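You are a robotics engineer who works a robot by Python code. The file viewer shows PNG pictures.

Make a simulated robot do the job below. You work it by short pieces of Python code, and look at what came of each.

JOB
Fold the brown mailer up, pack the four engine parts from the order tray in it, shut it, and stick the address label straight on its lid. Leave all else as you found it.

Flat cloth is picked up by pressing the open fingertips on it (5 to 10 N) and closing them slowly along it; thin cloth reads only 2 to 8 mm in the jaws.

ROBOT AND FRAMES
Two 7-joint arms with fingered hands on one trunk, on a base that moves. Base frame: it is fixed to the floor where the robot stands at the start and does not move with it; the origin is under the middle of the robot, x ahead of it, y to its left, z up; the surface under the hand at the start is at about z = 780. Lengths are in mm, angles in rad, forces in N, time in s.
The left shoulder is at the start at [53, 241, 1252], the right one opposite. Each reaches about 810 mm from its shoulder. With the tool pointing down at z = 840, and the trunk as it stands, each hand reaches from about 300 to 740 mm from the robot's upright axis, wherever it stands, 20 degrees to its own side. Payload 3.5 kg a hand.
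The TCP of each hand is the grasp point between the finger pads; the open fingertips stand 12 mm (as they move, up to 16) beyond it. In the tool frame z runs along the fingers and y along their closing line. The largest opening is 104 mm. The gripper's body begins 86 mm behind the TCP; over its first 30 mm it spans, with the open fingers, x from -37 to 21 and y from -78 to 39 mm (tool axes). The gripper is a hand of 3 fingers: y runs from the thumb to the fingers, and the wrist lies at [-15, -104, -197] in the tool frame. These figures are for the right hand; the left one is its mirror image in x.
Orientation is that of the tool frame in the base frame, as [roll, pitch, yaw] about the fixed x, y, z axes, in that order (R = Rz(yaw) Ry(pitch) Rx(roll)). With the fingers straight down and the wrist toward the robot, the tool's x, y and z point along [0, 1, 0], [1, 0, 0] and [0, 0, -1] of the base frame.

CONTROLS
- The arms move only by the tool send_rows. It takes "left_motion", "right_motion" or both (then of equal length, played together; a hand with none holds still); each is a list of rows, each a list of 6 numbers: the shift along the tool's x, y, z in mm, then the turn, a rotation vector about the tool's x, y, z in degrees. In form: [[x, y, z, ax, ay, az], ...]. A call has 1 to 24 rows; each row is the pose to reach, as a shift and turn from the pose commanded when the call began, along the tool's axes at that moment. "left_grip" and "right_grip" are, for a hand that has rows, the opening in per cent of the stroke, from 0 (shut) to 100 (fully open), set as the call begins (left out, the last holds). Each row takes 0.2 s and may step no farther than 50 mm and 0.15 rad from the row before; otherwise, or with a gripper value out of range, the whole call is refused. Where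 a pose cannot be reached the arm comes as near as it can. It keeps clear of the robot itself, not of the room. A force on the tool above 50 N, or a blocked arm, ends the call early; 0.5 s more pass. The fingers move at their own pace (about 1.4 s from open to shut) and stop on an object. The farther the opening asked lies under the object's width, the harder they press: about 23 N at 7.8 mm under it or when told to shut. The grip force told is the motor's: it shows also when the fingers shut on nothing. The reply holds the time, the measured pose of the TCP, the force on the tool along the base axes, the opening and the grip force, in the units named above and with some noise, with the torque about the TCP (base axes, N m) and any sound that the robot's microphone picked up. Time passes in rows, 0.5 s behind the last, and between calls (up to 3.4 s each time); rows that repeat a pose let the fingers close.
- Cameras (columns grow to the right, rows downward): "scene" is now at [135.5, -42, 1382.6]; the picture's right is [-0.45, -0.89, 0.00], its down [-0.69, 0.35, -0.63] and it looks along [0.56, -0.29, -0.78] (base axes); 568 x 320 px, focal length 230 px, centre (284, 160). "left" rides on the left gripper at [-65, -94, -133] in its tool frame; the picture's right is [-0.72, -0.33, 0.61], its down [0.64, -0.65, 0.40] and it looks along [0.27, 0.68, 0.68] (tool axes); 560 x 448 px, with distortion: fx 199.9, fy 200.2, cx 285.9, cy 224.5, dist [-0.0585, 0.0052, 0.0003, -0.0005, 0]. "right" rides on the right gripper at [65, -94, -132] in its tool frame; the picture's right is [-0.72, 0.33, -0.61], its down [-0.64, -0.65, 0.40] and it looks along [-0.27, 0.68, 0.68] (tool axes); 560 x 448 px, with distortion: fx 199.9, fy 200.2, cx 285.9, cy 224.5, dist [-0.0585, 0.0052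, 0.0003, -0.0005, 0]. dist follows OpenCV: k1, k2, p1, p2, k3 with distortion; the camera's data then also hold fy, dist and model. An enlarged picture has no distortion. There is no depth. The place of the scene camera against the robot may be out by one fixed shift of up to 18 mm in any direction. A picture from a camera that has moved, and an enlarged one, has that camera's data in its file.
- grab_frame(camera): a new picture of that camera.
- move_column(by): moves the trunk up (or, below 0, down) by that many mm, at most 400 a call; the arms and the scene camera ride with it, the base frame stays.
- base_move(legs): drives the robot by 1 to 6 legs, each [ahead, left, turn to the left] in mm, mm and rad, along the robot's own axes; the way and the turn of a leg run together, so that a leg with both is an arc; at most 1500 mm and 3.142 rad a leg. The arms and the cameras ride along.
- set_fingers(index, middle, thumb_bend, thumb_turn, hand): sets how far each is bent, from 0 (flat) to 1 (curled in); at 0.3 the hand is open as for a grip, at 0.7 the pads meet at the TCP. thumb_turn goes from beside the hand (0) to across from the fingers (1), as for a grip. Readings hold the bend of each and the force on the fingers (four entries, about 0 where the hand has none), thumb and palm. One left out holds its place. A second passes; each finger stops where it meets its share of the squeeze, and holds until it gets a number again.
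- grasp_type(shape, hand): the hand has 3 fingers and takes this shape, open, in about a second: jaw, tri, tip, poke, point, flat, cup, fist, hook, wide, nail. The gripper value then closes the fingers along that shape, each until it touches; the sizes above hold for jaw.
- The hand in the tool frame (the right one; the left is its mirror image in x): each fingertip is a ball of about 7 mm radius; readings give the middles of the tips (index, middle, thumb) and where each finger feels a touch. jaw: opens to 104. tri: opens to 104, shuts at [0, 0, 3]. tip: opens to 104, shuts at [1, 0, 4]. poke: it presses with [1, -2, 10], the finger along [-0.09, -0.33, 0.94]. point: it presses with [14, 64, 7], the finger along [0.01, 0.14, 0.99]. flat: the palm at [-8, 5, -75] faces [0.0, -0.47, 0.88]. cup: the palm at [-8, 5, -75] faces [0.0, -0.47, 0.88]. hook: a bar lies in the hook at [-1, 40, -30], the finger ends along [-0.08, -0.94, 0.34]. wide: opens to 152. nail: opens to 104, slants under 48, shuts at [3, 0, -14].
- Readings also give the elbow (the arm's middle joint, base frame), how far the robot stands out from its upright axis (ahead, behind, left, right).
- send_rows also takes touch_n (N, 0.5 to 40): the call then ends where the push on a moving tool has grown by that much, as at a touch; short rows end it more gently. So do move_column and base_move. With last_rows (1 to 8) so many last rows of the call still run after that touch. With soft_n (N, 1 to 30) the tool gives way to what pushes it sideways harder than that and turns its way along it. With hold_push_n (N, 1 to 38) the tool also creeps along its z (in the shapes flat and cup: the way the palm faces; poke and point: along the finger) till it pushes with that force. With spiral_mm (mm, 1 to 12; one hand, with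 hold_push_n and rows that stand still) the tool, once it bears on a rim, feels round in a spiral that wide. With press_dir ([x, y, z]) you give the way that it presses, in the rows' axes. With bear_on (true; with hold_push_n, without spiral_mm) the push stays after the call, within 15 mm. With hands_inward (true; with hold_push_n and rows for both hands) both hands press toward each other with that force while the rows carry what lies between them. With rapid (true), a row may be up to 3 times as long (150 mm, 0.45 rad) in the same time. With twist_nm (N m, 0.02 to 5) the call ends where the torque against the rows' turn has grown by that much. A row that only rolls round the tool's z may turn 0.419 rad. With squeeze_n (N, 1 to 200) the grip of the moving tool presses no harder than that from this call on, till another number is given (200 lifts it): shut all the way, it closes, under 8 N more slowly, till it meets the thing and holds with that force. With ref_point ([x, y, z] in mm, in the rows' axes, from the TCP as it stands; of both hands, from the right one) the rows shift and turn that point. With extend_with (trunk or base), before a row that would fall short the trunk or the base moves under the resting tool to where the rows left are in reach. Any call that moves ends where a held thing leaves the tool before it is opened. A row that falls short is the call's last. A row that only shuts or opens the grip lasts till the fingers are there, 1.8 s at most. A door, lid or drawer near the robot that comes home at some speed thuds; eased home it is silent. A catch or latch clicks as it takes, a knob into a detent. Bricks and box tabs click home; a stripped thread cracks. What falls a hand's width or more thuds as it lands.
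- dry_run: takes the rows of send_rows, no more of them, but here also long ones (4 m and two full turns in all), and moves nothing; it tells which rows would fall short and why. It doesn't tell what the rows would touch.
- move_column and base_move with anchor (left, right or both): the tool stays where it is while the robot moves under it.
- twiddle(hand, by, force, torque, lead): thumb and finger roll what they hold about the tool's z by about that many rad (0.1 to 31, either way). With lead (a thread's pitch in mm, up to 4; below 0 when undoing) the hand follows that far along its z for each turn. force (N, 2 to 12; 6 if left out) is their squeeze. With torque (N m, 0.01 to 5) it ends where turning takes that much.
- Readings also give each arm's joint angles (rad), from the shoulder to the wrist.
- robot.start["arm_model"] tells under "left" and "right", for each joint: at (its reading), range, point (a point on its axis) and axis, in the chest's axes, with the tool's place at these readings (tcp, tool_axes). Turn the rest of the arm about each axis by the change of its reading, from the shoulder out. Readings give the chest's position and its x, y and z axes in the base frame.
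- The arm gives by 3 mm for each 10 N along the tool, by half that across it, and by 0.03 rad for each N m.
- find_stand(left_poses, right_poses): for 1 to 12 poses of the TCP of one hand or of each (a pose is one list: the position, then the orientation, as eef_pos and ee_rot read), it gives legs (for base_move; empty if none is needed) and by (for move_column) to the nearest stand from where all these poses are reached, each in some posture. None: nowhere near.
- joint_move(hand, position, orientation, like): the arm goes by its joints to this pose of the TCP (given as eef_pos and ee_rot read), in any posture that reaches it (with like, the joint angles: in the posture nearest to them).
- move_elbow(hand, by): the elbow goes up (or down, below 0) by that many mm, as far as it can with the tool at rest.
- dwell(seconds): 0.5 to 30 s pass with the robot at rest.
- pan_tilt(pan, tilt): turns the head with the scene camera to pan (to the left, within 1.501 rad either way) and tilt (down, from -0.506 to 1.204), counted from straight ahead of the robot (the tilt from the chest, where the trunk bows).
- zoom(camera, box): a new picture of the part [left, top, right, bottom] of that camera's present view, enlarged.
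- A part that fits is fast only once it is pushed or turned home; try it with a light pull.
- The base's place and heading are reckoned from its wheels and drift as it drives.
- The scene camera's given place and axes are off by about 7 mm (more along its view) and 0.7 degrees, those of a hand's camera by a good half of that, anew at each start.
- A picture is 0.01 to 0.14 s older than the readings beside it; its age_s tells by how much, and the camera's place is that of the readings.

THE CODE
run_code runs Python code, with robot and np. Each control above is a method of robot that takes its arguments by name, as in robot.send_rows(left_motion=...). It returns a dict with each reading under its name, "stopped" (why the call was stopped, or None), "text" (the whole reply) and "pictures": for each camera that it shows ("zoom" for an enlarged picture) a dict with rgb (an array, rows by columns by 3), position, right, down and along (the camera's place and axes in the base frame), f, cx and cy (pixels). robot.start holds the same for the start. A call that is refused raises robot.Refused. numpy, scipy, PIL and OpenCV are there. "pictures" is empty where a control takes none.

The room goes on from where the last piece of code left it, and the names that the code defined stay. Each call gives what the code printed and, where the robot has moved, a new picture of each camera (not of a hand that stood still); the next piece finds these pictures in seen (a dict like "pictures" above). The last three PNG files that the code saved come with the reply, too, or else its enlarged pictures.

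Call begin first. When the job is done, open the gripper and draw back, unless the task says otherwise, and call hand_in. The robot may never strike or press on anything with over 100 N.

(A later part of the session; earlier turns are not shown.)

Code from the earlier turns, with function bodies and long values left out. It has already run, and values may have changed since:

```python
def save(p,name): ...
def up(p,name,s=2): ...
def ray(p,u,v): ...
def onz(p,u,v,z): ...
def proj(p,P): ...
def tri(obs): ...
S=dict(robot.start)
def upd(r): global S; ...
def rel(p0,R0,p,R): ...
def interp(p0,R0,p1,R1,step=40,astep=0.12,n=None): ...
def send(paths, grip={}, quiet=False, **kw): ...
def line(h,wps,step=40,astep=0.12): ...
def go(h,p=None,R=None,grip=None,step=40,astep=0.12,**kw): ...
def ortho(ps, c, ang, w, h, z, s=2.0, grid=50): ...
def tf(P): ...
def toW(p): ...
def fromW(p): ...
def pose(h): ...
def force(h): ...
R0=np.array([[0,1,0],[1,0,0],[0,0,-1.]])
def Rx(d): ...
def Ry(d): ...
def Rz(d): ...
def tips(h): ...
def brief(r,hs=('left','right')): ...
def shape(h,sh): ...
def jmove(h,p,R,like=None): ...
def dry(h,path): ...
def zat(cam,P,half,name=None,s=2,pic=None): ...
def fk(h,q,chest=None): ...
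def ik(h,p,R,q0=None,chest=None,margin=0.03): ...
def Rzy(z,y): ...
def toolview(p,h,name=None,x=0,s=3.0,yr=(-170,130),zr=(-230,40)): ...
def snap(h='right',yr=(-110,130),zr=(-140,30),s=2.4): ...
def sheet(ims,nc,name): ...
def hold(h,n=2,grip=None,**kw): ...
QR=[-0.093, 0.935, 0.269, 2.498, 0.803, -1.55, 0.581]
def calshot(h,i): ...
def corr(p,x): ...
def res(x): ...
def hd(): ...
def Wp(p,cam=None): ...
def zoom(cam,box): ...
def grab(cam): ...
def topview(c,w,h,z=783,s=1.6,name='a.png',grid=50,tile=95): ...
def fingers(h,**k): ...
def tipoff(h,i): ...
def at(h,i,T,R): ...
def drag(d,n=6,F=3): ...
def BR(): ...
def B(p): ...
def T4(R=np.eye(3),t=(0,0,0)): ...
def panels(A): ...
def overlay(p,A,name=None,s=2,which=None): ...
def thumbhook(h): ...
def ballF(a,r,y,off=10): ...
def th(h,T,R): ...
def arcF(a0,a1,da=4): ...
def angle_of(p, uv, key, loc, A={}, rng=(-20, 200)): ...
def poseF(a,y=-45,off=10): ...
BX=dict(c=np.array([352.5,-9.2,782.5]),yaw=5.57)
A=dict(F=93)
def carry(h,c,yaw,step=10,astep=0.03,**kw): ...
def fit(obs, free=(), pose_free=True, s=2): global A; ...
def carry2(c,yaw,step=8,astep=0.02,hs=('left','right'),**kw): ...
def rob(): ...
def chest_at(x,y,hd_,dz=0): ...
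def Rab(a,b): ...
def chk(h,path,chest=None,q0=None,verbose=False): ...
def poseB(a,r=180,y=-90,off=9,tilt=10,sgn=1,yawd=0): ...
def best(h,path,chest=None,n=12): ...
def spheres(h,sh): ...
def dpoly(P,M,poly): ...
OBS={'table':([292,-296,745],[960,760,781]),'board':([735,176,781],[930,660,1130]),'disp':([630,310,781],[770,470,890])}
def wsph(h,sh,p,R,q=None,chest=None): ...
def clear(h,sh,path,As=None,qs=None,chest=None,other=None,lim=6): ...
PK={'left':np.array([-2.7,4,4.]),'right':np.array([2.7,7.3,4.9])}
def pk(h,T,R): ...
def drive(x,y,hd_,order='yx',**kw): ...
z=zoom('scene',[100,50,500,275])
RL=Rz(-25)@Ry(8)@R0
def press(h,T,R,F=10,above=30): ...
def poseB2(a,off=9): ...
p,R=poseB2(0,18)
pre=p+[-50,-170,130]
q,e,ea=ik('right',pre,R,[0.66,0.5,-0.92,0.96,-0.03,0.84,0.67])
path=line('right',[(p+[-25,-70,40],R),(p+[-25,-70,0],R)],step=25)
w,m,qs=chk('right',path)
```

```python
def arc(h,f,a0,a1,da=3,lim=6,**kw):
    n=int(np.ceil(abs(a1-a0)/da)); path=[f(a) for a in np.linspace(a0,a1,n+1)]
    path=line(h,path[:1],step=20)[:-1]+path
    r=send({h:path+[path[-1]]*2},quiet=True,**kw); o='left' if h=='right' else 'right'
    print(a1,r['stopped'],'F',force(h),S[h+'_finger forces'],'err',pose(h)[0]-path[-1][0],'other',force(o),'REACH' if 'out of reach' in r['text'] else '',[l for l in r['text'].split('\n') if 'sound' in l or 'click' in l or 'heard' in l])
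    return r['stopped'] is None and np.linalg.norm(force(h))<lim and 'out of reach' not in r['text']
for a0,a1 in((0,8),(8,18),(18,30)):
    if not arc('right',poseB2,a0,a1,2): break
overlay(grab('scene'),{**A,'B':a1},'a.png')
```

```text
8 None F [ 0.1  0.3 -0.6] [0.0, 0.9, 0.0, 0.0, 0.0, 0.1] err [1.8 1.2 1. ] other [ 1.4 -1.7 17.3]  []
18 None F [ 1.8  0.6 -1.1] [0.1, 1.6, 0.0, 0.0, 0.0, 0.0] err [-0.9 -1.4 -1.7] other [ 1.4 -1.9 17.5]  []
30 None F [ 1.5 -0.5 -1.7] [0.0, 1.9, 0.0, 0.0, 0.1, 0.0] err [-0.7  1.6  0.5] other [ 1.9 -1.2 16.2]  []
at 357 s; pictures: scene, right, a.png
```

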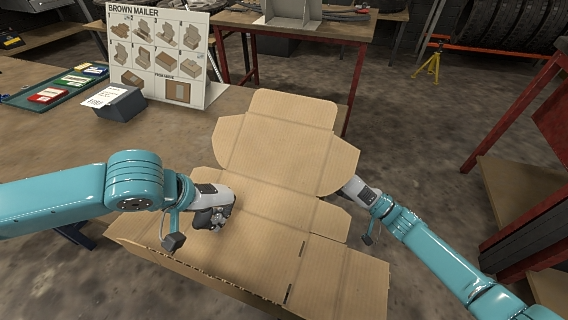

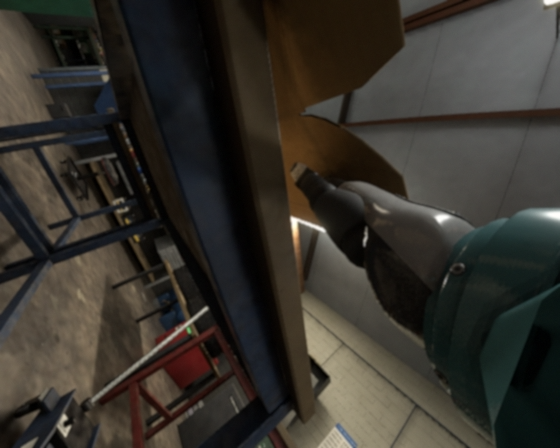

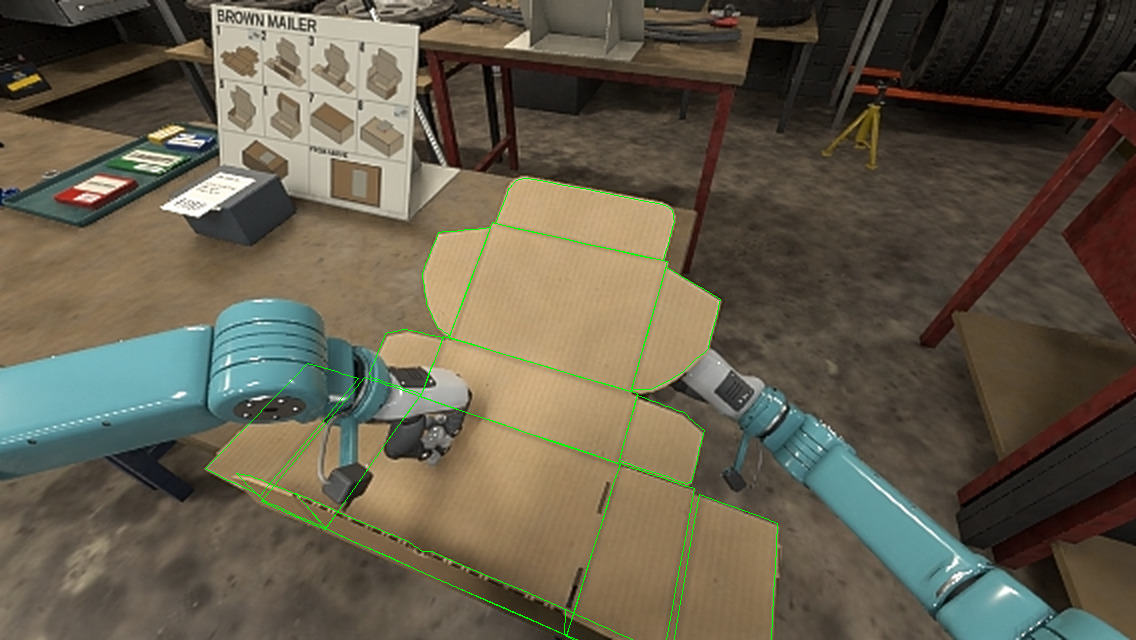

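```python
for a0,a1 in((30,55),(55,80),(80,55),(55,42)):
    if not arc('right',poseB2,a0,a1,3): break
overlay(grab('scene'),{**A,'B':a1},'a.png')
RL2=Rz(-25)@R0
p,R=pose('left')
path=line('left',[(p+[0,0,30],R),(p+[0,40,45],R),pk('left',B([30,245,45]),RL2)],step=25)
w,m,qs=chk('left',path); print(w,m,clear('left','poke',path,{**A,'B':42},qs=qs))
```

```text
55 None F [ 1.8  1.  -1.4] [0.0, 1.9, 0.0, 0.1, 0.1, 0.0] err [-1.4  1.  -0.2] other [ 0.4 -1.9 16.3]  []
80 None F [ 1.1 -0.9  0.7] [0.0, 1.6, 0.0, 0.1, 0.0, 0.0] err [-0.9 -0.6  0.4] other [ 2.3 -0.6 17.4]  []
55 None F [ 0.4  0.7 -0.3] [0.0, 0.5, 0.1, 0.0, 0.0, 0.0] err [ 0.2 -1.   0.3] other [ 2.5 -0.4 17.7]  []
42 None F [ 1.2 -0.5 -1. ] [0.1, 0.1, 0.0, 0.0, 0.1, 0.0] err [ 1.4  0.6 -0.9] other [-0.6 -0.5 18.3]  []
0.0 0.14 {'idxtip/base': (5.5, 0)}
at 367 s; pictures: scene, right, a.png
```

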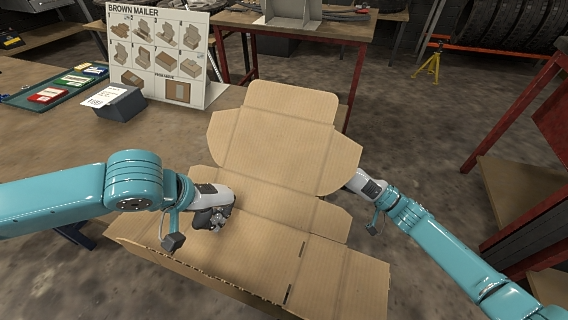

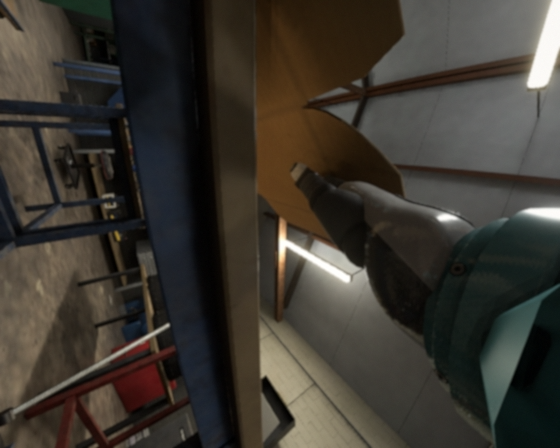

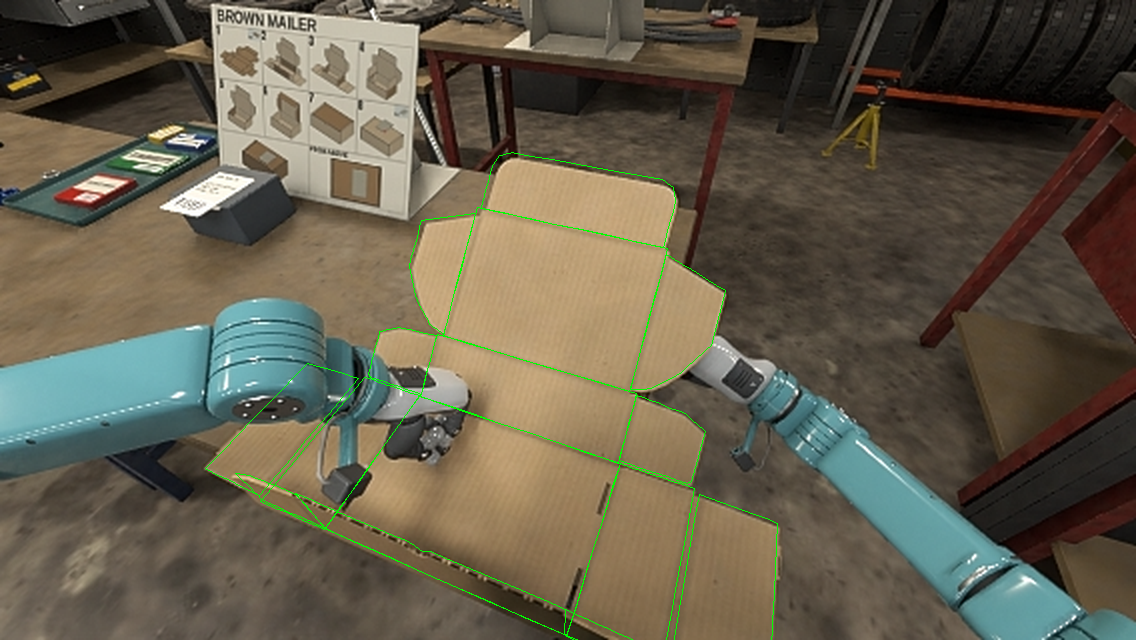

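```python
RL2=Rz(-35)@R0
p,R=pose('left'); HP=[35,222,0]
path=line('left',[(p+[0,0,30],R),(p+[0,40,45],R),pk('left',B([35,222,45]),RL2)],step=25)
print([clear('left','poke',[pk('left',B([35,222,8]),RL2)],{**A,'B':a,'Lid':8},lim=15) for a in(100,120,138)])
send({'left':path}); press('left',B(HP),RL2,20)
def poseB3(a,off=9): return poseB(a,r=np.interp(a,[42,70],[180,200]),y=np.interp(a,[42,70],[-95,-30]),yawd=np.interp(a,[0,150],[25,20]),off=off)
angs=np.arange(42,150,9); path=[poseB3(a) for a in angs]
w,m,qs=chk('right',path); print(w,m,clear('right','flat',path,[{**A,'B':a} for a in angs],qs=qs,other=wsph('left','poke',*pose('left'),S['left_joint angles'])))
for a0,a1 in((42,70),(70,100),(100,125)):
    if not arc('right',poseB3,a0,a1,3): break
overlay(grab('scene'),{**A,'B':a1},'a.png')
```

```text
[{'idx/BL': (8.9, 0), 'mid/BL': (5.8, 0), 'idx/SL': (7.8, 0), 'idxtip/SL': (6.5, 0), 'idx/IL': (3.6, 0), 'idxtip/IL': (-1.6, 0), 'idx/table': (5.9, 0), 'idxtip/table': (0.7, 0)}, {'idx/BL': (-5.5, 0), 'mid/BL': (7.8, 0), 'thbtip/BL': (14.7, 0), 'idx/SL': (7.8, 0), 'idxtip/SL': (6.5, 0), 'idx/IL': (3.6, 0), 'idxtip/IL': (-1.6, 0), 'idx/table': (5.9, 0), 'idxtip/table': (0.7, 0)}, {'idx/BL': (-0.6, 0), 'thb/BL': (10.2, 0), 'thbtip/BL': (7.4, 0), 'idx/SL': (7.8, 0), 'idxtip/SL': (6.5, 0), 'idx/IL': (3.6, 0), 'idxtip/IL': (-1.6, 0), 'idx/table': (5.9, 0), 'idxtip/table': (0.7, 0)}]
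t=369.6 stop=None
  left: p=[385.1  61.9 824.3] z=[-0.0, 0.0, -1.0] y=[0.82, -0.57, -0.0] F=[ 0.5 -0.7  0.7] w=0.0 gf=0.1 ff=[0.0, 0.1, 0.0, 0.0, 0.1, 0.1] 
press left [ 34.1 220.9   8.8] [ 1.7 -5.1 19.9]
0.0 0.42 {}
70 None F [-0.   0.1  0.6] [0.1, 0.6, 0.0, 0.0, 0.0, 0.1] err [-0.4  1.7  3.3] other [ 1.5 -2.9 19.6]  []
100 None F [ 0.6 -1.   1.2] [0.1, 0.8, 0.0, 0.1, 0.0, 0.1] err [-0.8  1.  -2.1] other [-2.3 -1.3 20.6]  []
125 None F [0.6 0.2 0.9] [0.0, 1.0, 0.0, 0.0, 0.0, 0.0] err [ 2.8 -2.8 -0.5] other [-4.5 -0.4 23.5]  []
at 383 s; pictures: scene, right, left, a.png
```

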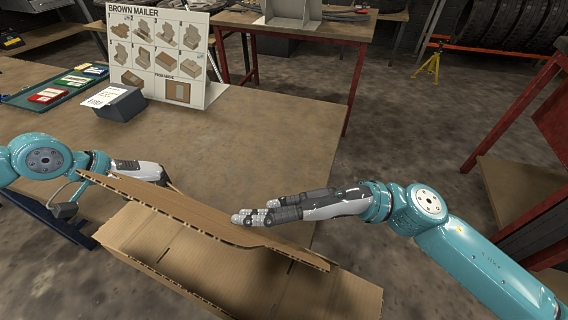

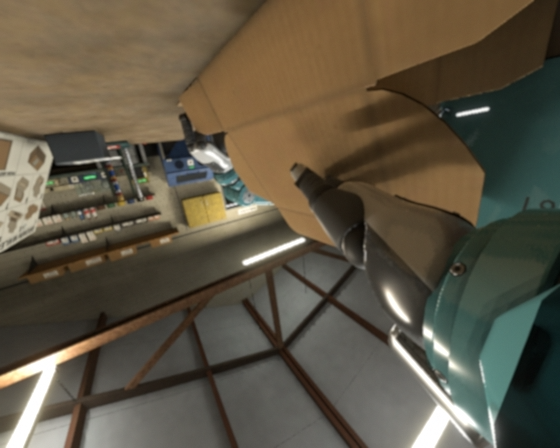

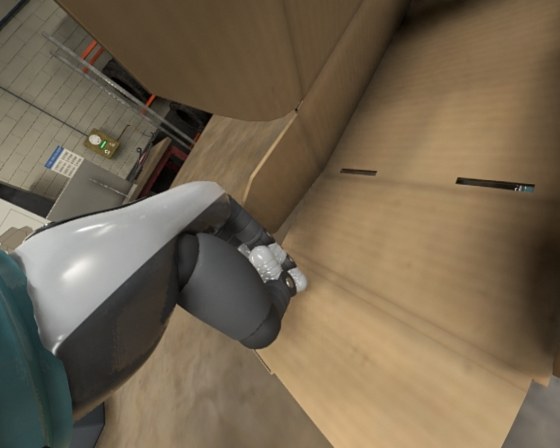

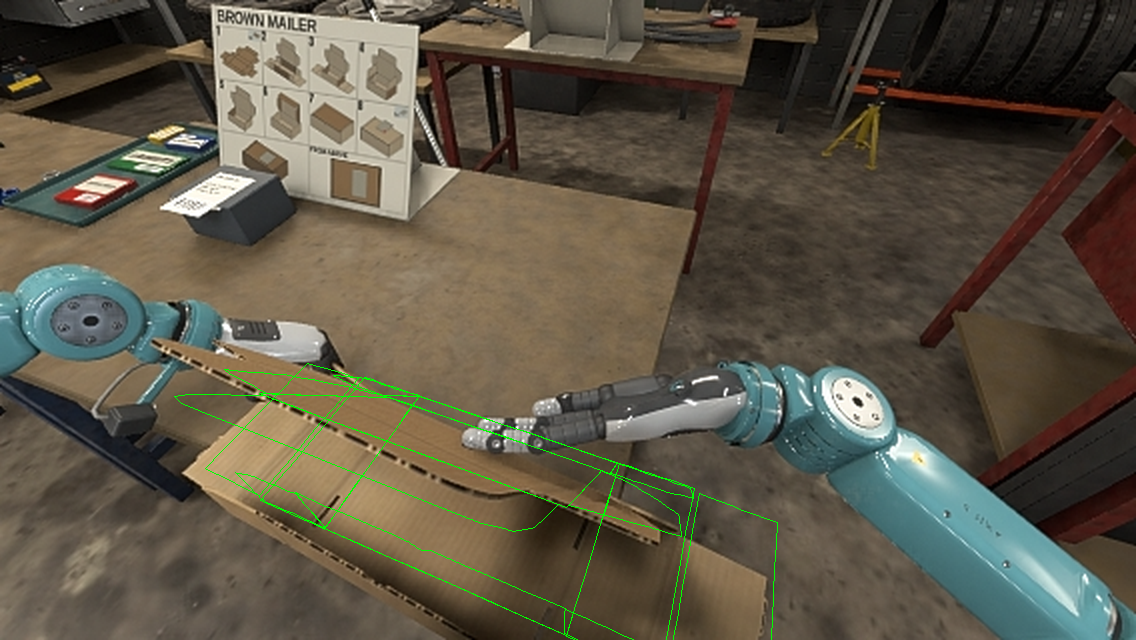

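```python
upd(robot.pan_tilt(pan=0.15,tilt=1.1))
zs=grab('scene'); up(zs,'a.png'); zl=grab('left'); up(zl,'b.png')
print(S['left_finger forces'],S['right_finger forces'],BR().T@(tips('left')[0]-BX['c']))
```

```text
[22.8, 0.0, 0.0, 0.0, 0.1, 0.1] [0.1, 1.1, 0.0, 0.0, 0.1, 0.0] [ 20.3 230.6   8.6]
at 384 s; pictures: scene, a.png, b.png
```

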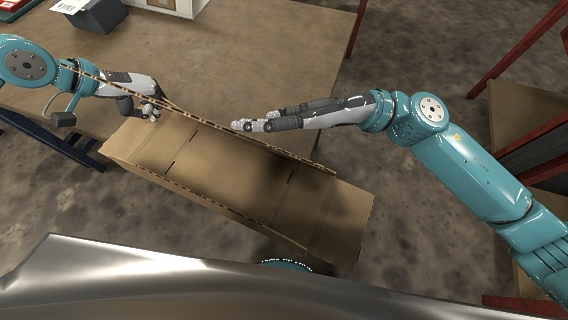

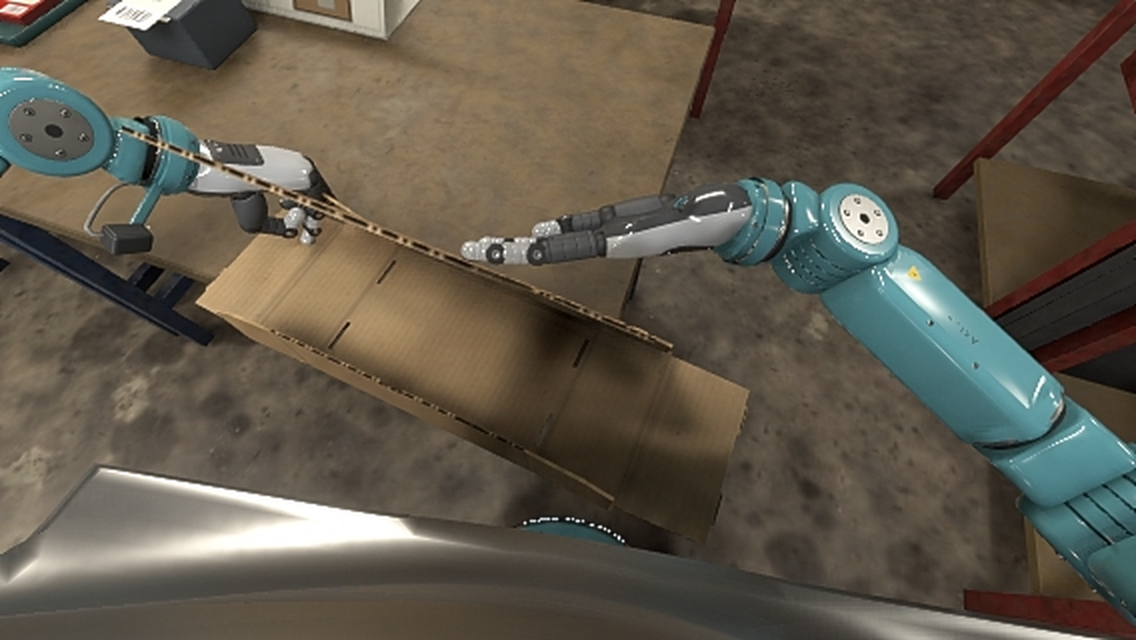

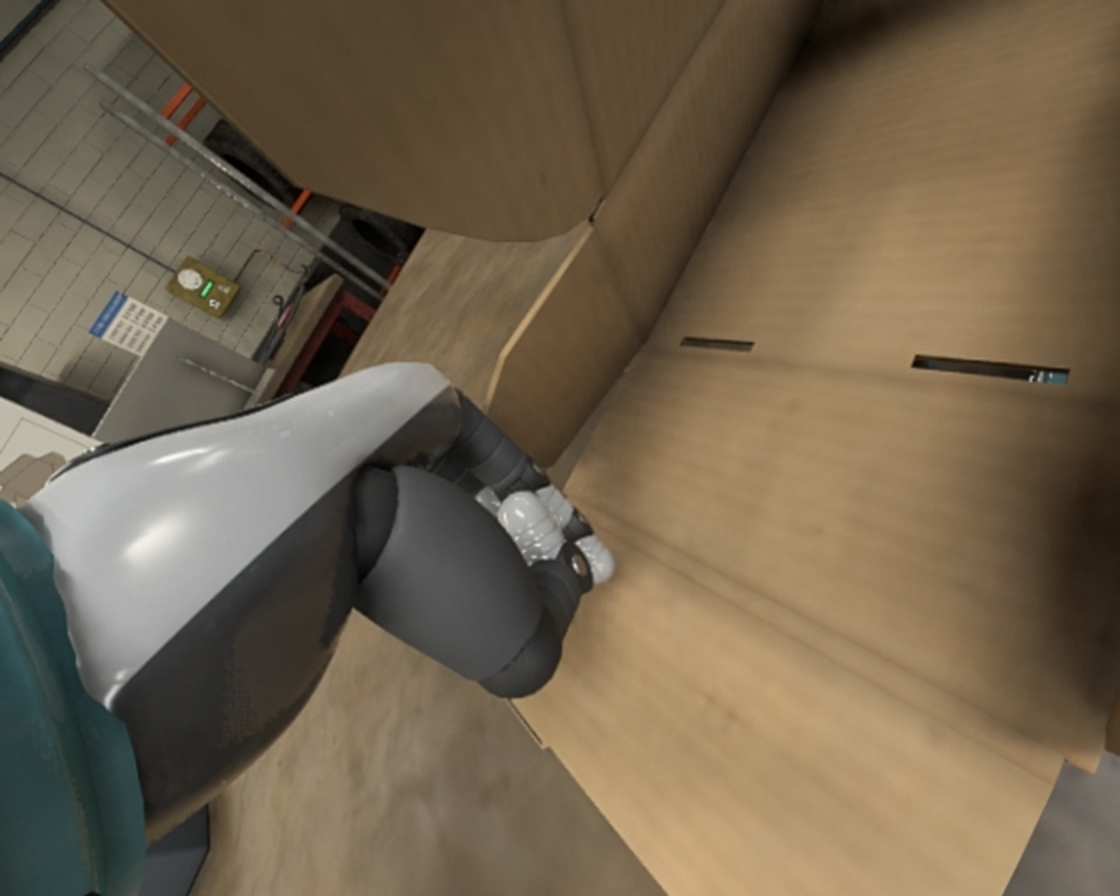

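```python
A.update(B=115,Lid=3)
fit([(zs,'IR',(76,-76.6),(749,392)),(zs,'IR',(-76,-76.6),(706,543)),(zs,'IL',(-76,76.6),(196,303)),(zs,'base',(59.5,-119.5),(586,340)),(zs,'base',(26.5,-119.5),(577,367)),(zs,'base',(59.5,119.5),(394,261)),(zs,'base',(-59.5,119.5),(331,348)),
     (zl,'base',(59.5,119.5),(682,342)),(zl,'base',(26.5,119.5),(753,346)),(zl,'base',(-26.5,119.5),(914,361)),(zl,'B',(77.5,123),(590,222)),(zl,'DL',(70,68.5),(303,187)),(zs,'DR',(129,-68.5),(670,351))],['B','Lid'])
overlay(zs,A,'a.png'); overlay(zl,A,'b.png')
print(onz(zs,630/2,285/2,781),onz(zs,190/2,268/2,781),onz(zs,712/2,28/2,781))
```

```text
fit [ 306.2 -152.7  782.5] -5.39 {'B': 108.3, 'Lid': 9.5} res [  2.5  -0.9   1.9   5.3  -4.7   5.4   2.8   2.2  -1.1   2.5   0.2   3.1  -2.3   4.9  -2.   -1.1  -4.9  -0.8 -10.1  -2.1  -1.2   1.4   8.5   3.1  -5.8  -6.1]
[ 435.6 -299.8  781. ] [298.3 177.4 781. ] [ 931.  -298.8  781. ]
at 384 s; pictures: a.png, b.png
```

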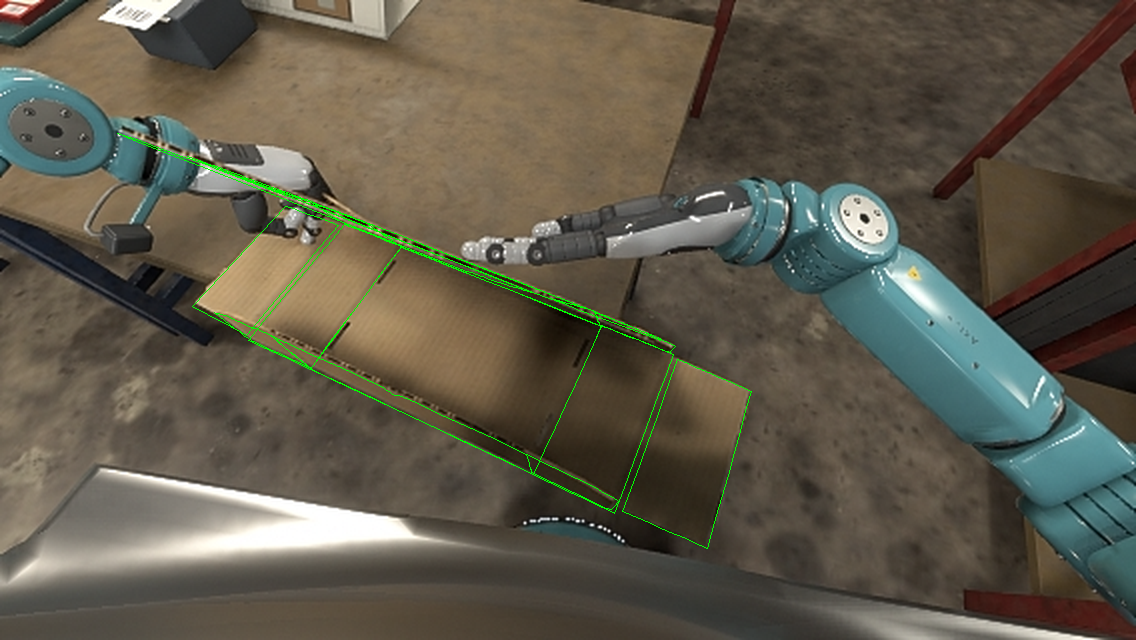

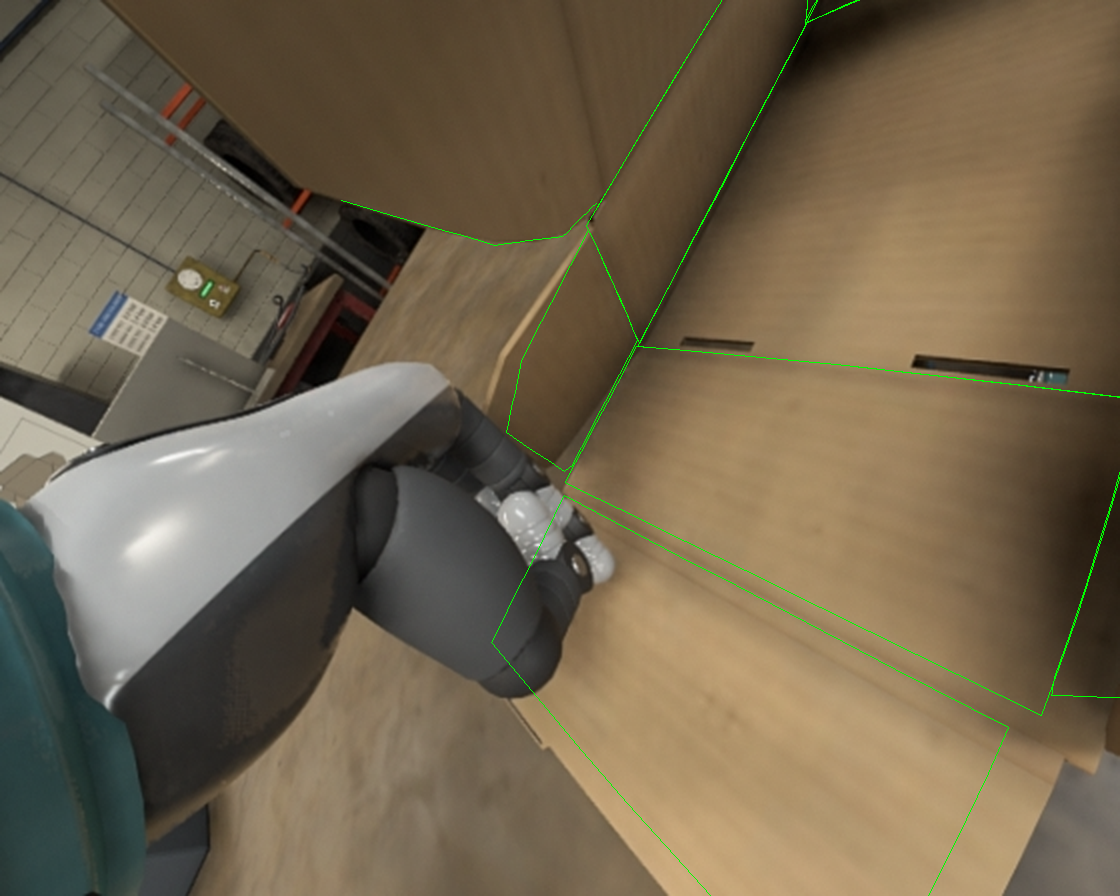

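```python
def loc(P): return BR().T@(np.array(P)-BX['c'])
t=loc(tips('right')[1]); a_now=np.degrees(np.arctan2(t[2],t[0]-82))+2.7; r_now=np.hypot(t[0]-82,t[2]); print(t,a_now,r_now)
def poseB4(a,off=9): return poseB(a,r=r_now,y=t[1],yawd=22,off=off)
for a0,a1 in((a_now,85),(85,65),(65,50)):
    if not arc('right',poseB4,a0,a1,3): break
p,R=pose('right'); go('right',p+[0,-230,30],R,step=25)
zs=grab('scene'); overlay(zs,{**A,'B':65,'Lid':0},'a.png')
```

```text
[ 16.8 -41.  170. ] 113.670091855458 182.07610838254945
85 None F [ 0.4 -0.7 -0.3] [0.0, 0.3, 0.0, 0.0, 0.1, 0.1] err [-2.1  0.2  1.2] other [-3.  -0.7 21.8]  []
65 None F [-0.1  0.5  0.7] [0.0, 0.0, 0.0, 0.0, 0.0, 0.0] err [ 0.6  1.7 -0.9] other [-3.1 -0.8 22.2]  []
50 None F [-0.3  0.4 -0.8] [0.1, 0.0, 0.0, 0.0, 0.0, 0.0] err [ 0.9 -0.5 -0.7] other [-3.8  0.4 22.3]  []
t=393.8 stop=None
  right: p=[ 565.7 -482.9  863.7] z=[0.69, 0.72, -0.1] y=[-0.47, 0.54, 0.7] F=[ 0.5 -0.8 -0.3] w=0.0 gf=0.1 ff=[0.0, 0.0, 0.0, 0.0, 0.0, 0.0]
at 394 s; pictures: scene, right, a.png
```

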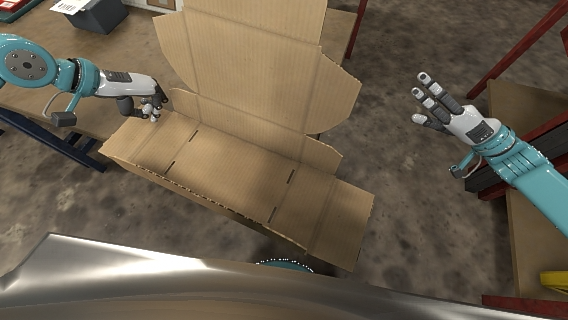

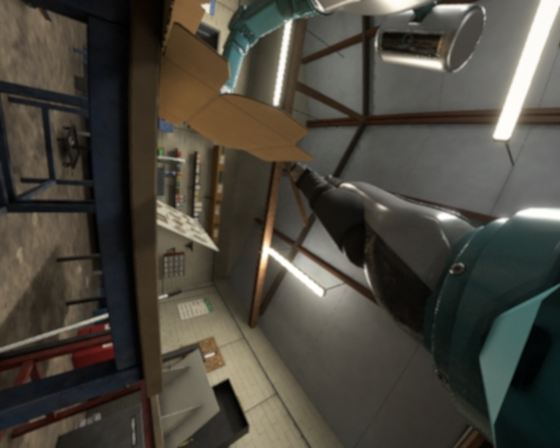

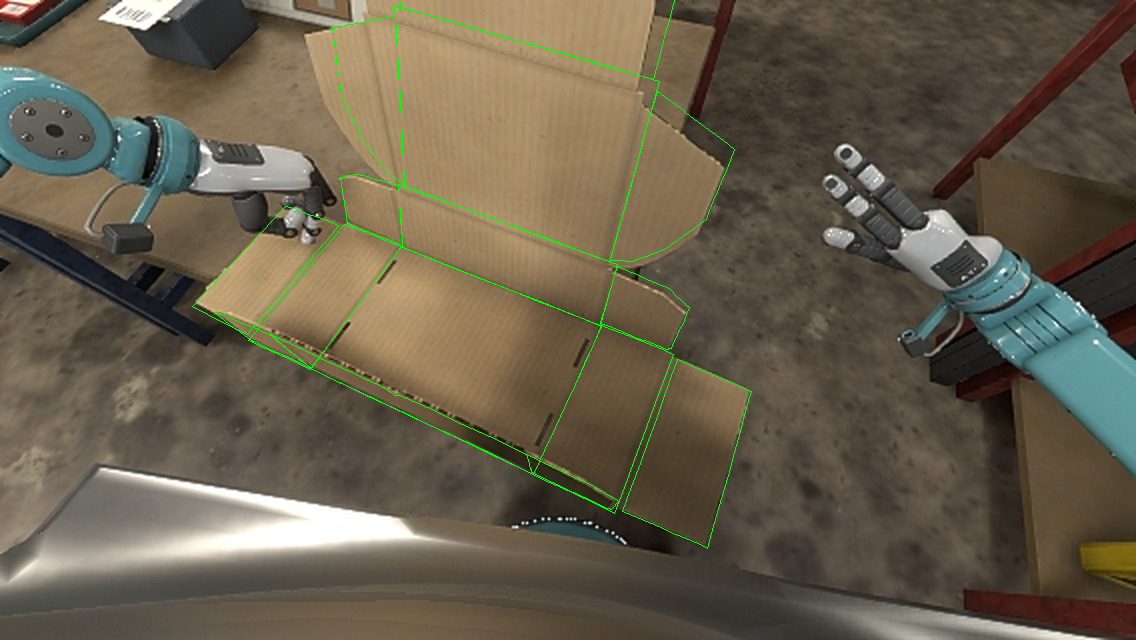

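```python
p,R=pose('left'); go('left',p+[0,0,25],R,step=8,quiet=True); go('left',p+[0,70,90],R,step=25)
r=upd(robot.move_column(by=150)); brief(r)
shape('right','jaw'); shape('left','jaw')
Hd=Rz(rob()[2]); P=np.r_[rob()[:2],0]+Hd@[400,-330,1000]; R=Hd@Rz(15)@R0
q=ik('right',P,R,QR)[0]; jmove('right',P,R,like=q)
# back away first, then go left
drive(-150,-356,0,order='xy')
print(pose('left')[0],pose('right')[0])
drive(-150,-150,0)
upd(robot.pan_tilt(pan=0,tilt=0.85))
zs=zoom('scene',[130,60,450,240]); A.update(B=70,Lid=0); overlay(zs,A,'a.png')
```

```text
t=396.7 stop=None
  left: p=[380.9 133.7 878.1] z=[0.0, -0.0, -1.0] y=[0.82, -0.58, 0.0] F=[ 0.6  0.5 -0.7] w=0.0 gf=0.0 ff=[0.1, 0.0, 0.0, 0.1, 0.1, 0.1] 
t=399.1 stop=None
  left: p=[ 381.6  133.7 1027.1] z=[-0.0, -0.01, -1.0] y=[0.82, -0.58, 0.0] F=[ 1.   0.3 -0.2] w=0.0 gf=0.1 ff=[0.1, 0.1, 0.1, 0.1, 0.0, 0.0]
  right: p=[ 566.1 -481.  1011.1] z=[0.68, 0.72, -0.1] y=[-0.47, 0.54, 0.7] F=[0.  0.3 0.1] w=0.0 gf=0.2 ff=[0.1, 0.0, 0.0, 0.1, 0.0, 0.0] 
t=405.3 stop=None
  right: p=[ 441.7 -609.7 1000.2] z=[0.0, 0.0, -1.0] y=[0.91, 0.42, 0.0] F=[0.1 0.3 0.1] w=97.5 gf=0.0 ff=[0.1, 0.0, 0.0, 0.0, 0.1, 0.0] 
drive None [-141.8 -352.7   -0.5] [536.0, 240.0, 589.0, 568.0]
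[ 326.9   58.4 1028.6] [ 255.5 -684.9  999.9]
drive None [-150.5 -156.    -0.5] [537.0, 240.0, 590.0, 568.0]
at 414 s; pictures: scene, right, left, a.png
```

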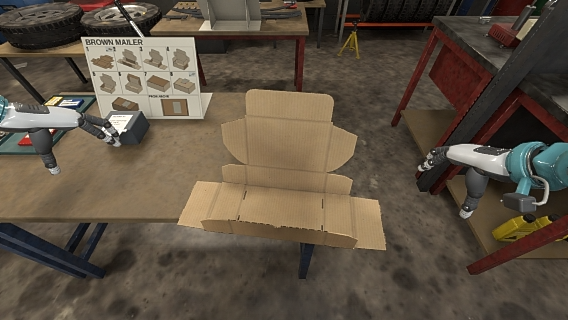

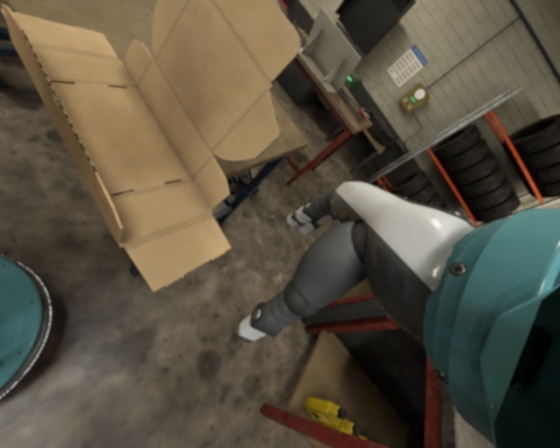

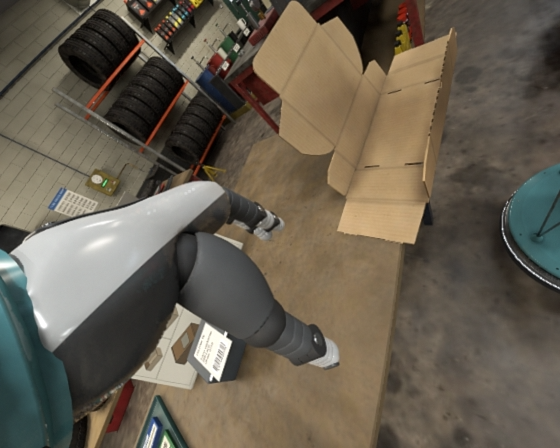

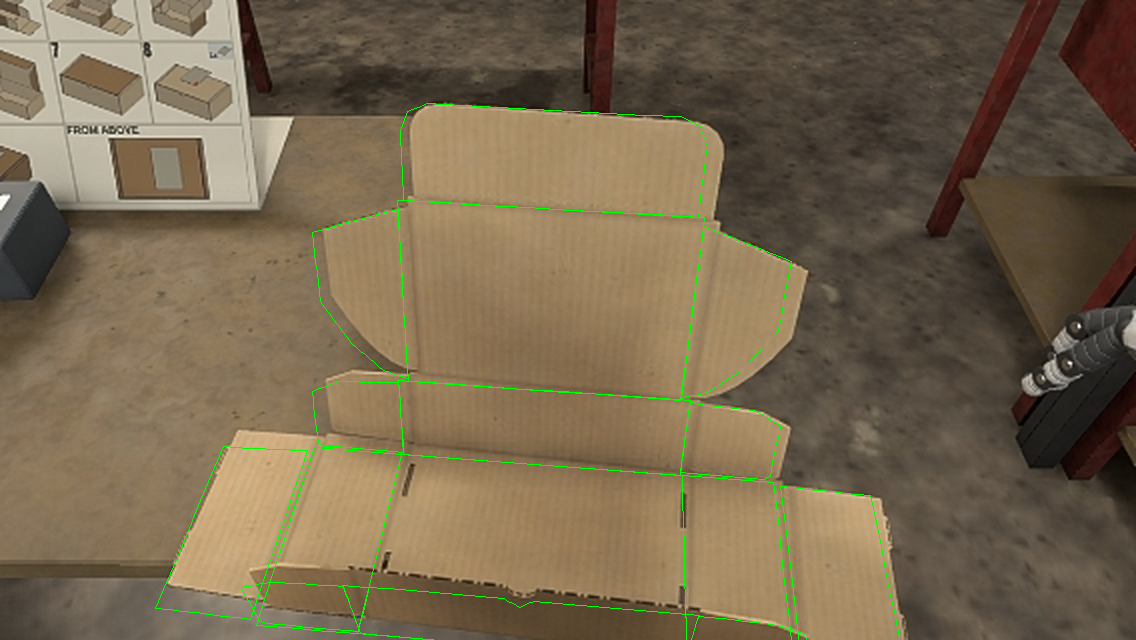

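```python
fit([(zs,'IL',(76,76.6),(237,431)),(zs,'IL',(-76,76.6),(168,583)),(zs,'IR',(76,-76.6),(880,498)),(zs,'base',(59.5,119.5),(412,465)),(zs,'base',(26.5,119.5),(405,495)),(zs,'base',(59.5,-119.5),(683,493)),(zs,'base',(26.5,-119.5),(684,527)),(zs,'Lid',(159,115),(408,198)),(zs,'Lid',(159,-115),(720,222)),(zs,'B',(77.5,-123),(697,399)),(zs,'F',(-77,123),(349,568)),(zs,'F',(-77,-123),(699,610))],['B','Lid','F'])
print('table edge',onz(zs,50/2,561/2,781))
def pinch2(yl=88,yr=-88,z=56,sq=10):
    xw=-82-z/np.tan(np.radians(A['F'])); RG=BR()@R0
    G={'left':B([xw,yl,z]),'right':B([xw,yr,z])}
    ps={h:line(h,[(G[h]+[0,0,70],RG)]) for h in G}
    for h in G: 
        w,m,qs=chk(h,ps[h]); c=clear(h,45,ps[h],qs=qs); print(h,w,m,c)
        if c or w>3: raise Exception('path')
    send(ps,{'left':45,'right':45},quiet=True)
    r=send({h:line(h,[(G[h],RG)],step=12) for h in G},touch_n=3,quiet=True)
    if r['stopped']: brief(r); raise Exception('touch')
    r=send({h:[(G[h],RG)]*7 for h in G},{'left':0,'right':0},squeeze_n=sq)
def release2():
    send({h:[pose(h)]*4 for h in('left','right')},{'left':35,'right':35},quiet=True,squeeze_n=200)
    send({h:line(h,[(pose(h)[0]+[0,s*3,70],None)],step=20) for h,s in(('left',1),('right',-1))},quiet=True)
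pinch2()
carry2([395,-130],0)
release2()
send({'left':line('left',[([300,120,960],Rz(-25)@R0)]),'right':line('right',[([300,-430,960],Rz(20)@R0)])},quiet=True)
zs=zoom('scene',[130,50,450,230]); overlay(zs,A,'a.png')
```

```text
fit [ 315.1 -157.4  782.5] -7.5 {'B': 71.9, 'Lid': 3.2, 'F': 91.7} res [ 0.9 -1.3 -0.6  1.2 -1.1 -0.3  0.4 -0.9 -1.3  0.9  0.3  0.1 -1.1  0.   0.1 -0.4 -0.5  0.5  2.4 -0.2 -0.3  0.1  0.8 -0.1]
table edge [298.6 238.7 781. ]
left 0.0 0.22 {}
right 0.0 0.07 {}
t=423.1 stop=None
  left: p=[245.6 -59.5 838. ] z=[-0.0, -0.0, -1.0] y=[0.99, -0.13, -0.0] F=[ 1.1 -1.2  1.2] w=3.6 gf=0.1 ff=[0.5, 0.1, 0.1, 0.0, 0.1, 0.0]
  right: p=[ 226.2 -233.8  840.4] z=[-0.0, 0.0, -1.0] y=[0.99, -0.13, -0.0] F=[-0.7  0.5  0.3] w=0.2 gf=9.0 ff=[1.5, 0.2, 0.0, 0.0, 2.0, 0.0] 
t=425.7 stop=None
  left: p=[313.9 -43.  838.2] z=[-0.0, -0.01, -1.0] y=[1.0, 0.0, -0.0] F=[-0.5  0.7  0.1] w=0.1 gf=10.0 ff=[6.1, 2.6, 0.1, 0.0, 8.9, 0.1]
  right: p=[ 316.7 -217.5  840.5] z=[-0.0, 0.0, -1.0] y=[1.0, -0.0, -0.0] F=[ 0.1 -0.1  0.1] w=0.2 gf=10.2 ff=[8.9, 1.8, 0.0, 0.0, 10.2, 0.1]
at 431 s; pictures: scene, right, left, a.png
```

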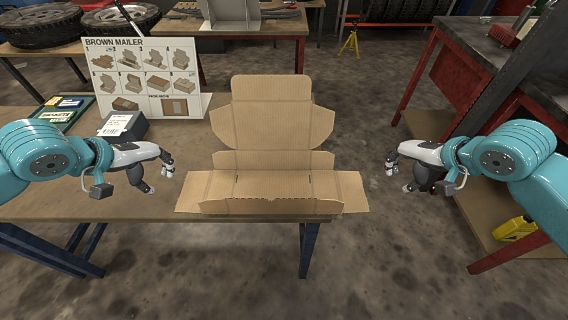

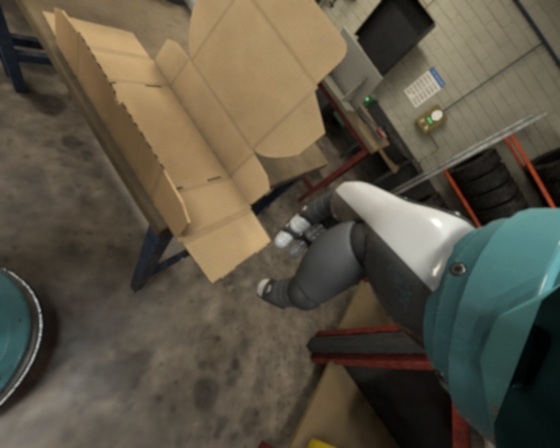

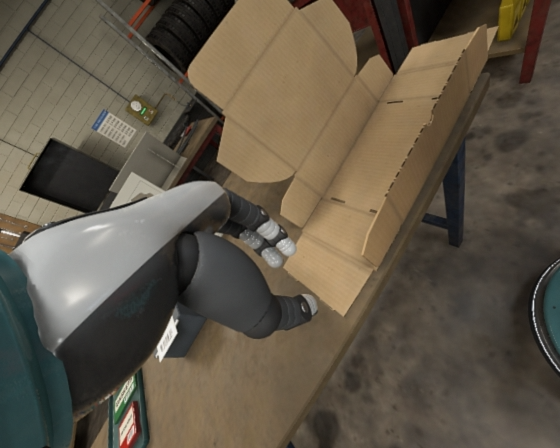

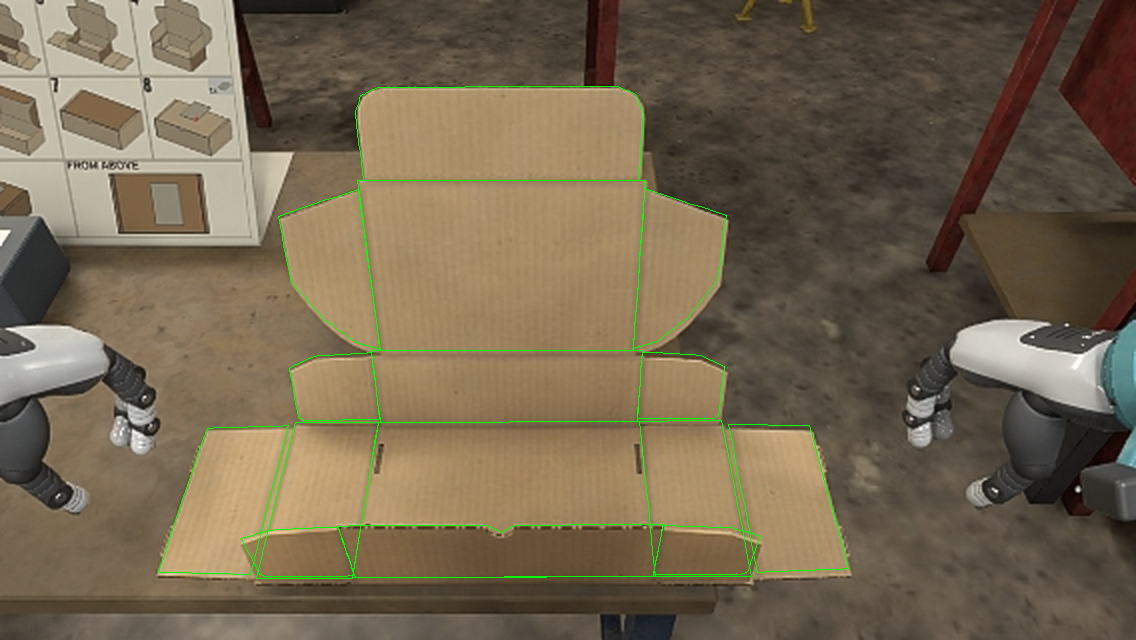

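```python
OBS['table']=([297,-299,745],[935,760,781])
send({'left':line('left',[([260,80,1000],Rz(-25)@R0)]),'right':line('right',[([260,-400,1150],Rz(15)@R0)])},quiet=True)
drive(-120,-30,0)
shape('left','poke'); PK['left']=tipoff('left',0)
hold('right',1,100)
def press(h,T,R,F=10,above=30,As=None):
    path=line(h,[pk(h,np.array(T)+[0,0,8+above],R),pk(h,np.array(T)+[0,0,11.5],R)],step=20)
    w,m,qs=chk(h,path); c={k:v for k,v in clear(h,'poke',path,qs=qs,lim=3).items() if 'idx' not in k or v[1]<len(path)-2}
    if c or w>3: print(w,m,c); raise Exception('press path')
    r=send({h:path},quiet=True)
    if 'out of reach' in r['text'] or r['stopped']: brief(r,[h]); raise Exception('press fail')
    r=hold(h,7,hold_push_n=F,bear_on=True,press_dir=[float(x) for x in R.T@[0,0,-1]]); print('press',h,loc(tips(h)[0]),force(h))
zs=zoom('scene',[160,40,480,220]); overlay(zs,A,'a.png')
JO=np.array([-2.5,59,3.7])
def poseT(a,r=287,y=70,off=10):
    t=np.radians(a); d=np.array([np.cos(t),0,np.sin(t)]); n=np.array([-np.sin(t),0,np.cos(t)])
    R=BR()@Rz(10)@Ry(np.interp(a,[60,150],[-20,10]))@R0; return B(np.array([82,y,0])+r*d-off*n)-R@JO,R
RL2=Rz(-30)@R0; HP=[0,245,0]
oth=wsph('left','poke',*pk('left',B([0,245,8]),RL2),ik('left',*pk('left',B([0,245,8]),RL2))[0])
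print([clear('left','poke',[pk('left',B([0,245,8]),RL2)],{**A,'B':a,'Lid':8},lim=15) for a in(100,120,138)])
angs=np.arange(70,150,8); path=[poseT(a) for a in angs]
w,m,qs=chk('right',line('right',[path[0]])+path); print(w,m,clear('right','open',path,[{**A,'B':a,'Lid':0} for a in angs],qs=qs[-len(path):],other=oth))
```

```text
drive None [-123.2  -31.3   -0.6] [478.0, 240.0, 579.0, 554.0]
[{'idx/IL': (4.5, 0), 'idxtip/IL': (-0.7, 0), 'idx/table': (6.8, 0), 'idxtip/table': (1.6, 0)}, {'idx/IL': (4.5, 0), 'idxtip/IL': (-0.7, 0), 'idx/table': (6.8, 0), 'idxtip/table': (1.6, 0)}, {'idx/IL': (4.5, 0), 'idxtip/IL': (-0.7, 0), 'idx/table': (6.8, 0), 'idxtip/table': (1.6, 0)}]
0.0 0.03 {'idx/T': (-8.4, 3), 'idxtip/T': (0.7, 2), 'mid/T': (-6.5, 1), 'midtip/T': (2.9, 9)}
at 438 s; pictures: scene, right, left, a.png
```

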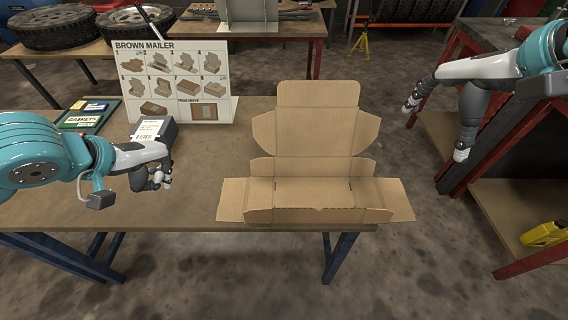

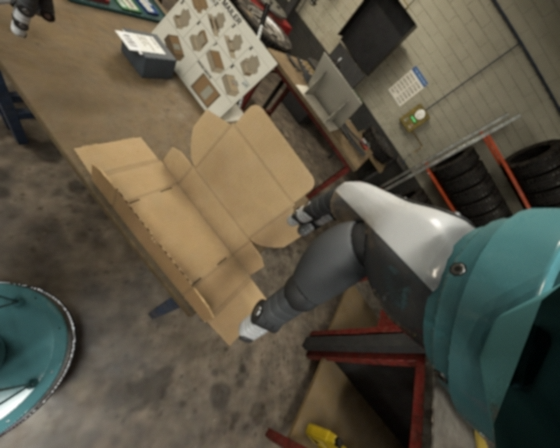

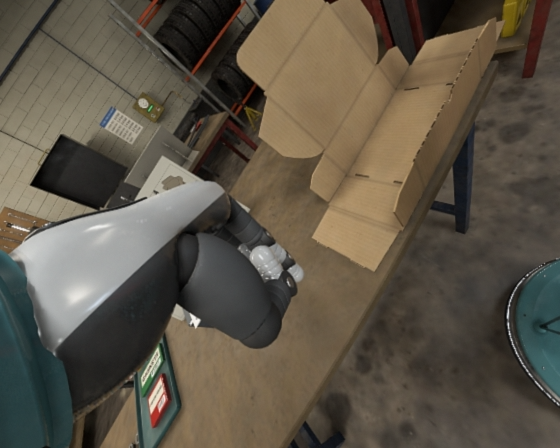

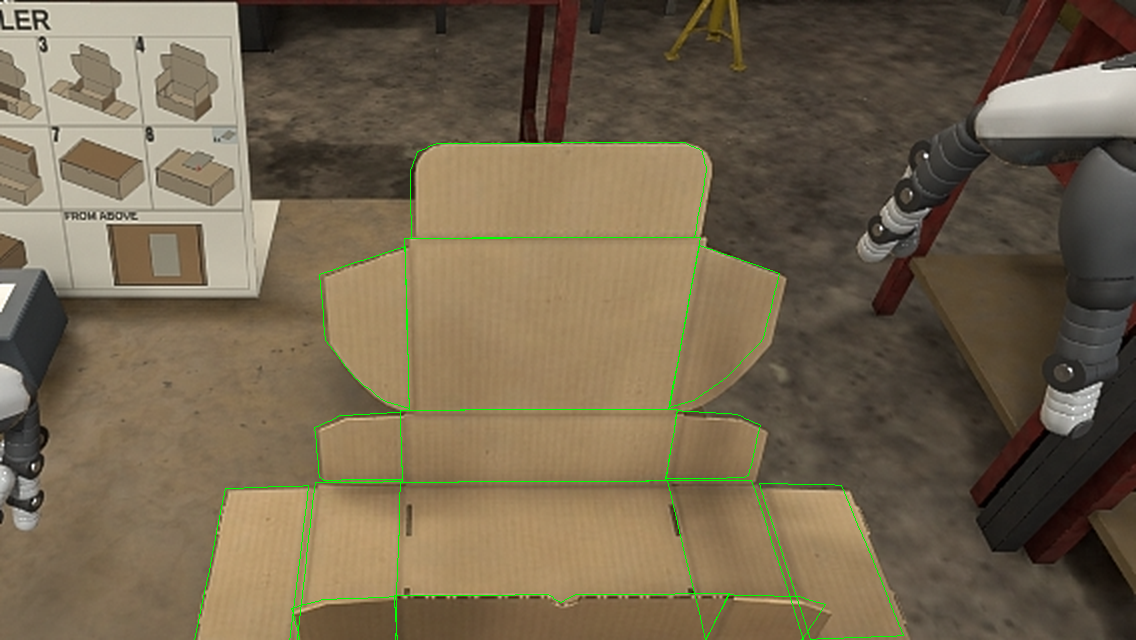

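```python
BX['c'][1]-=3
press('left',B(HP),RL2,20)
def poseT(a,r=288,y=65,off=10):
    t=np.radians(a); d=np.array([np.cos(t),0,np.sin(t)]); n=np.array([-np.sin(t),0,np.cos(t)])
    R=BR()@Rz(10)@Ry(np.interp(a,[60,150],[3,10]))@R0; return B(np.array([82,y,0])+r*d-off*n)-R@JO,R
p,R=poseT(70,off=14)
path=line('right',[(p+[0,0,70],R),(p,R)],step=30)
w,m,qs=chk('right',path); print(w,m,clear('right','open',path,qs=qs))
r=send({'right':path})
for a0,a1 in((70,95),(95,120)):
    if not arc('right',poseT,a0,a1,2.5): break
print(loc(tips('left')[0]))
overlay(grab('left'),{**A,'B':a1-6,'Lid':9},'a.png')
```

```text
press left [ -4.6 245.8   8. ] [ 1.1 -0.2 19.4]
0.0 0.18 {}
t=446.9 stop=None
  right: p=[ 531.4  -76.1 1055.2] z=[-0.06, -0.01, -1.0] y=[0.98, 0.18, -0.06] F=[0.1 0.3 0.3] w=101.6 gf=0.0 ff=[0.1, 0.0, 0.1, 0.0, 0.0, 0.0] 
95 None F [-0.1 -0.   0. ] [0.1, 0.0, 0.1, 0.0, 0.1, 0.0] err [0.2 0.4 0.5] other [ 6.7 -1.6 19.1]  []
120 None F [0.6 0.5 0.6] [0.5, 0.1, 0.0, 0.0, 0.0, 0.1] err [-1.   0.5  0.4] other [ 1.2 -0.8 19.4]  []
[-13.2 248.8   8.8]
at 454 s; pictures: scene, right, left, a.png
```

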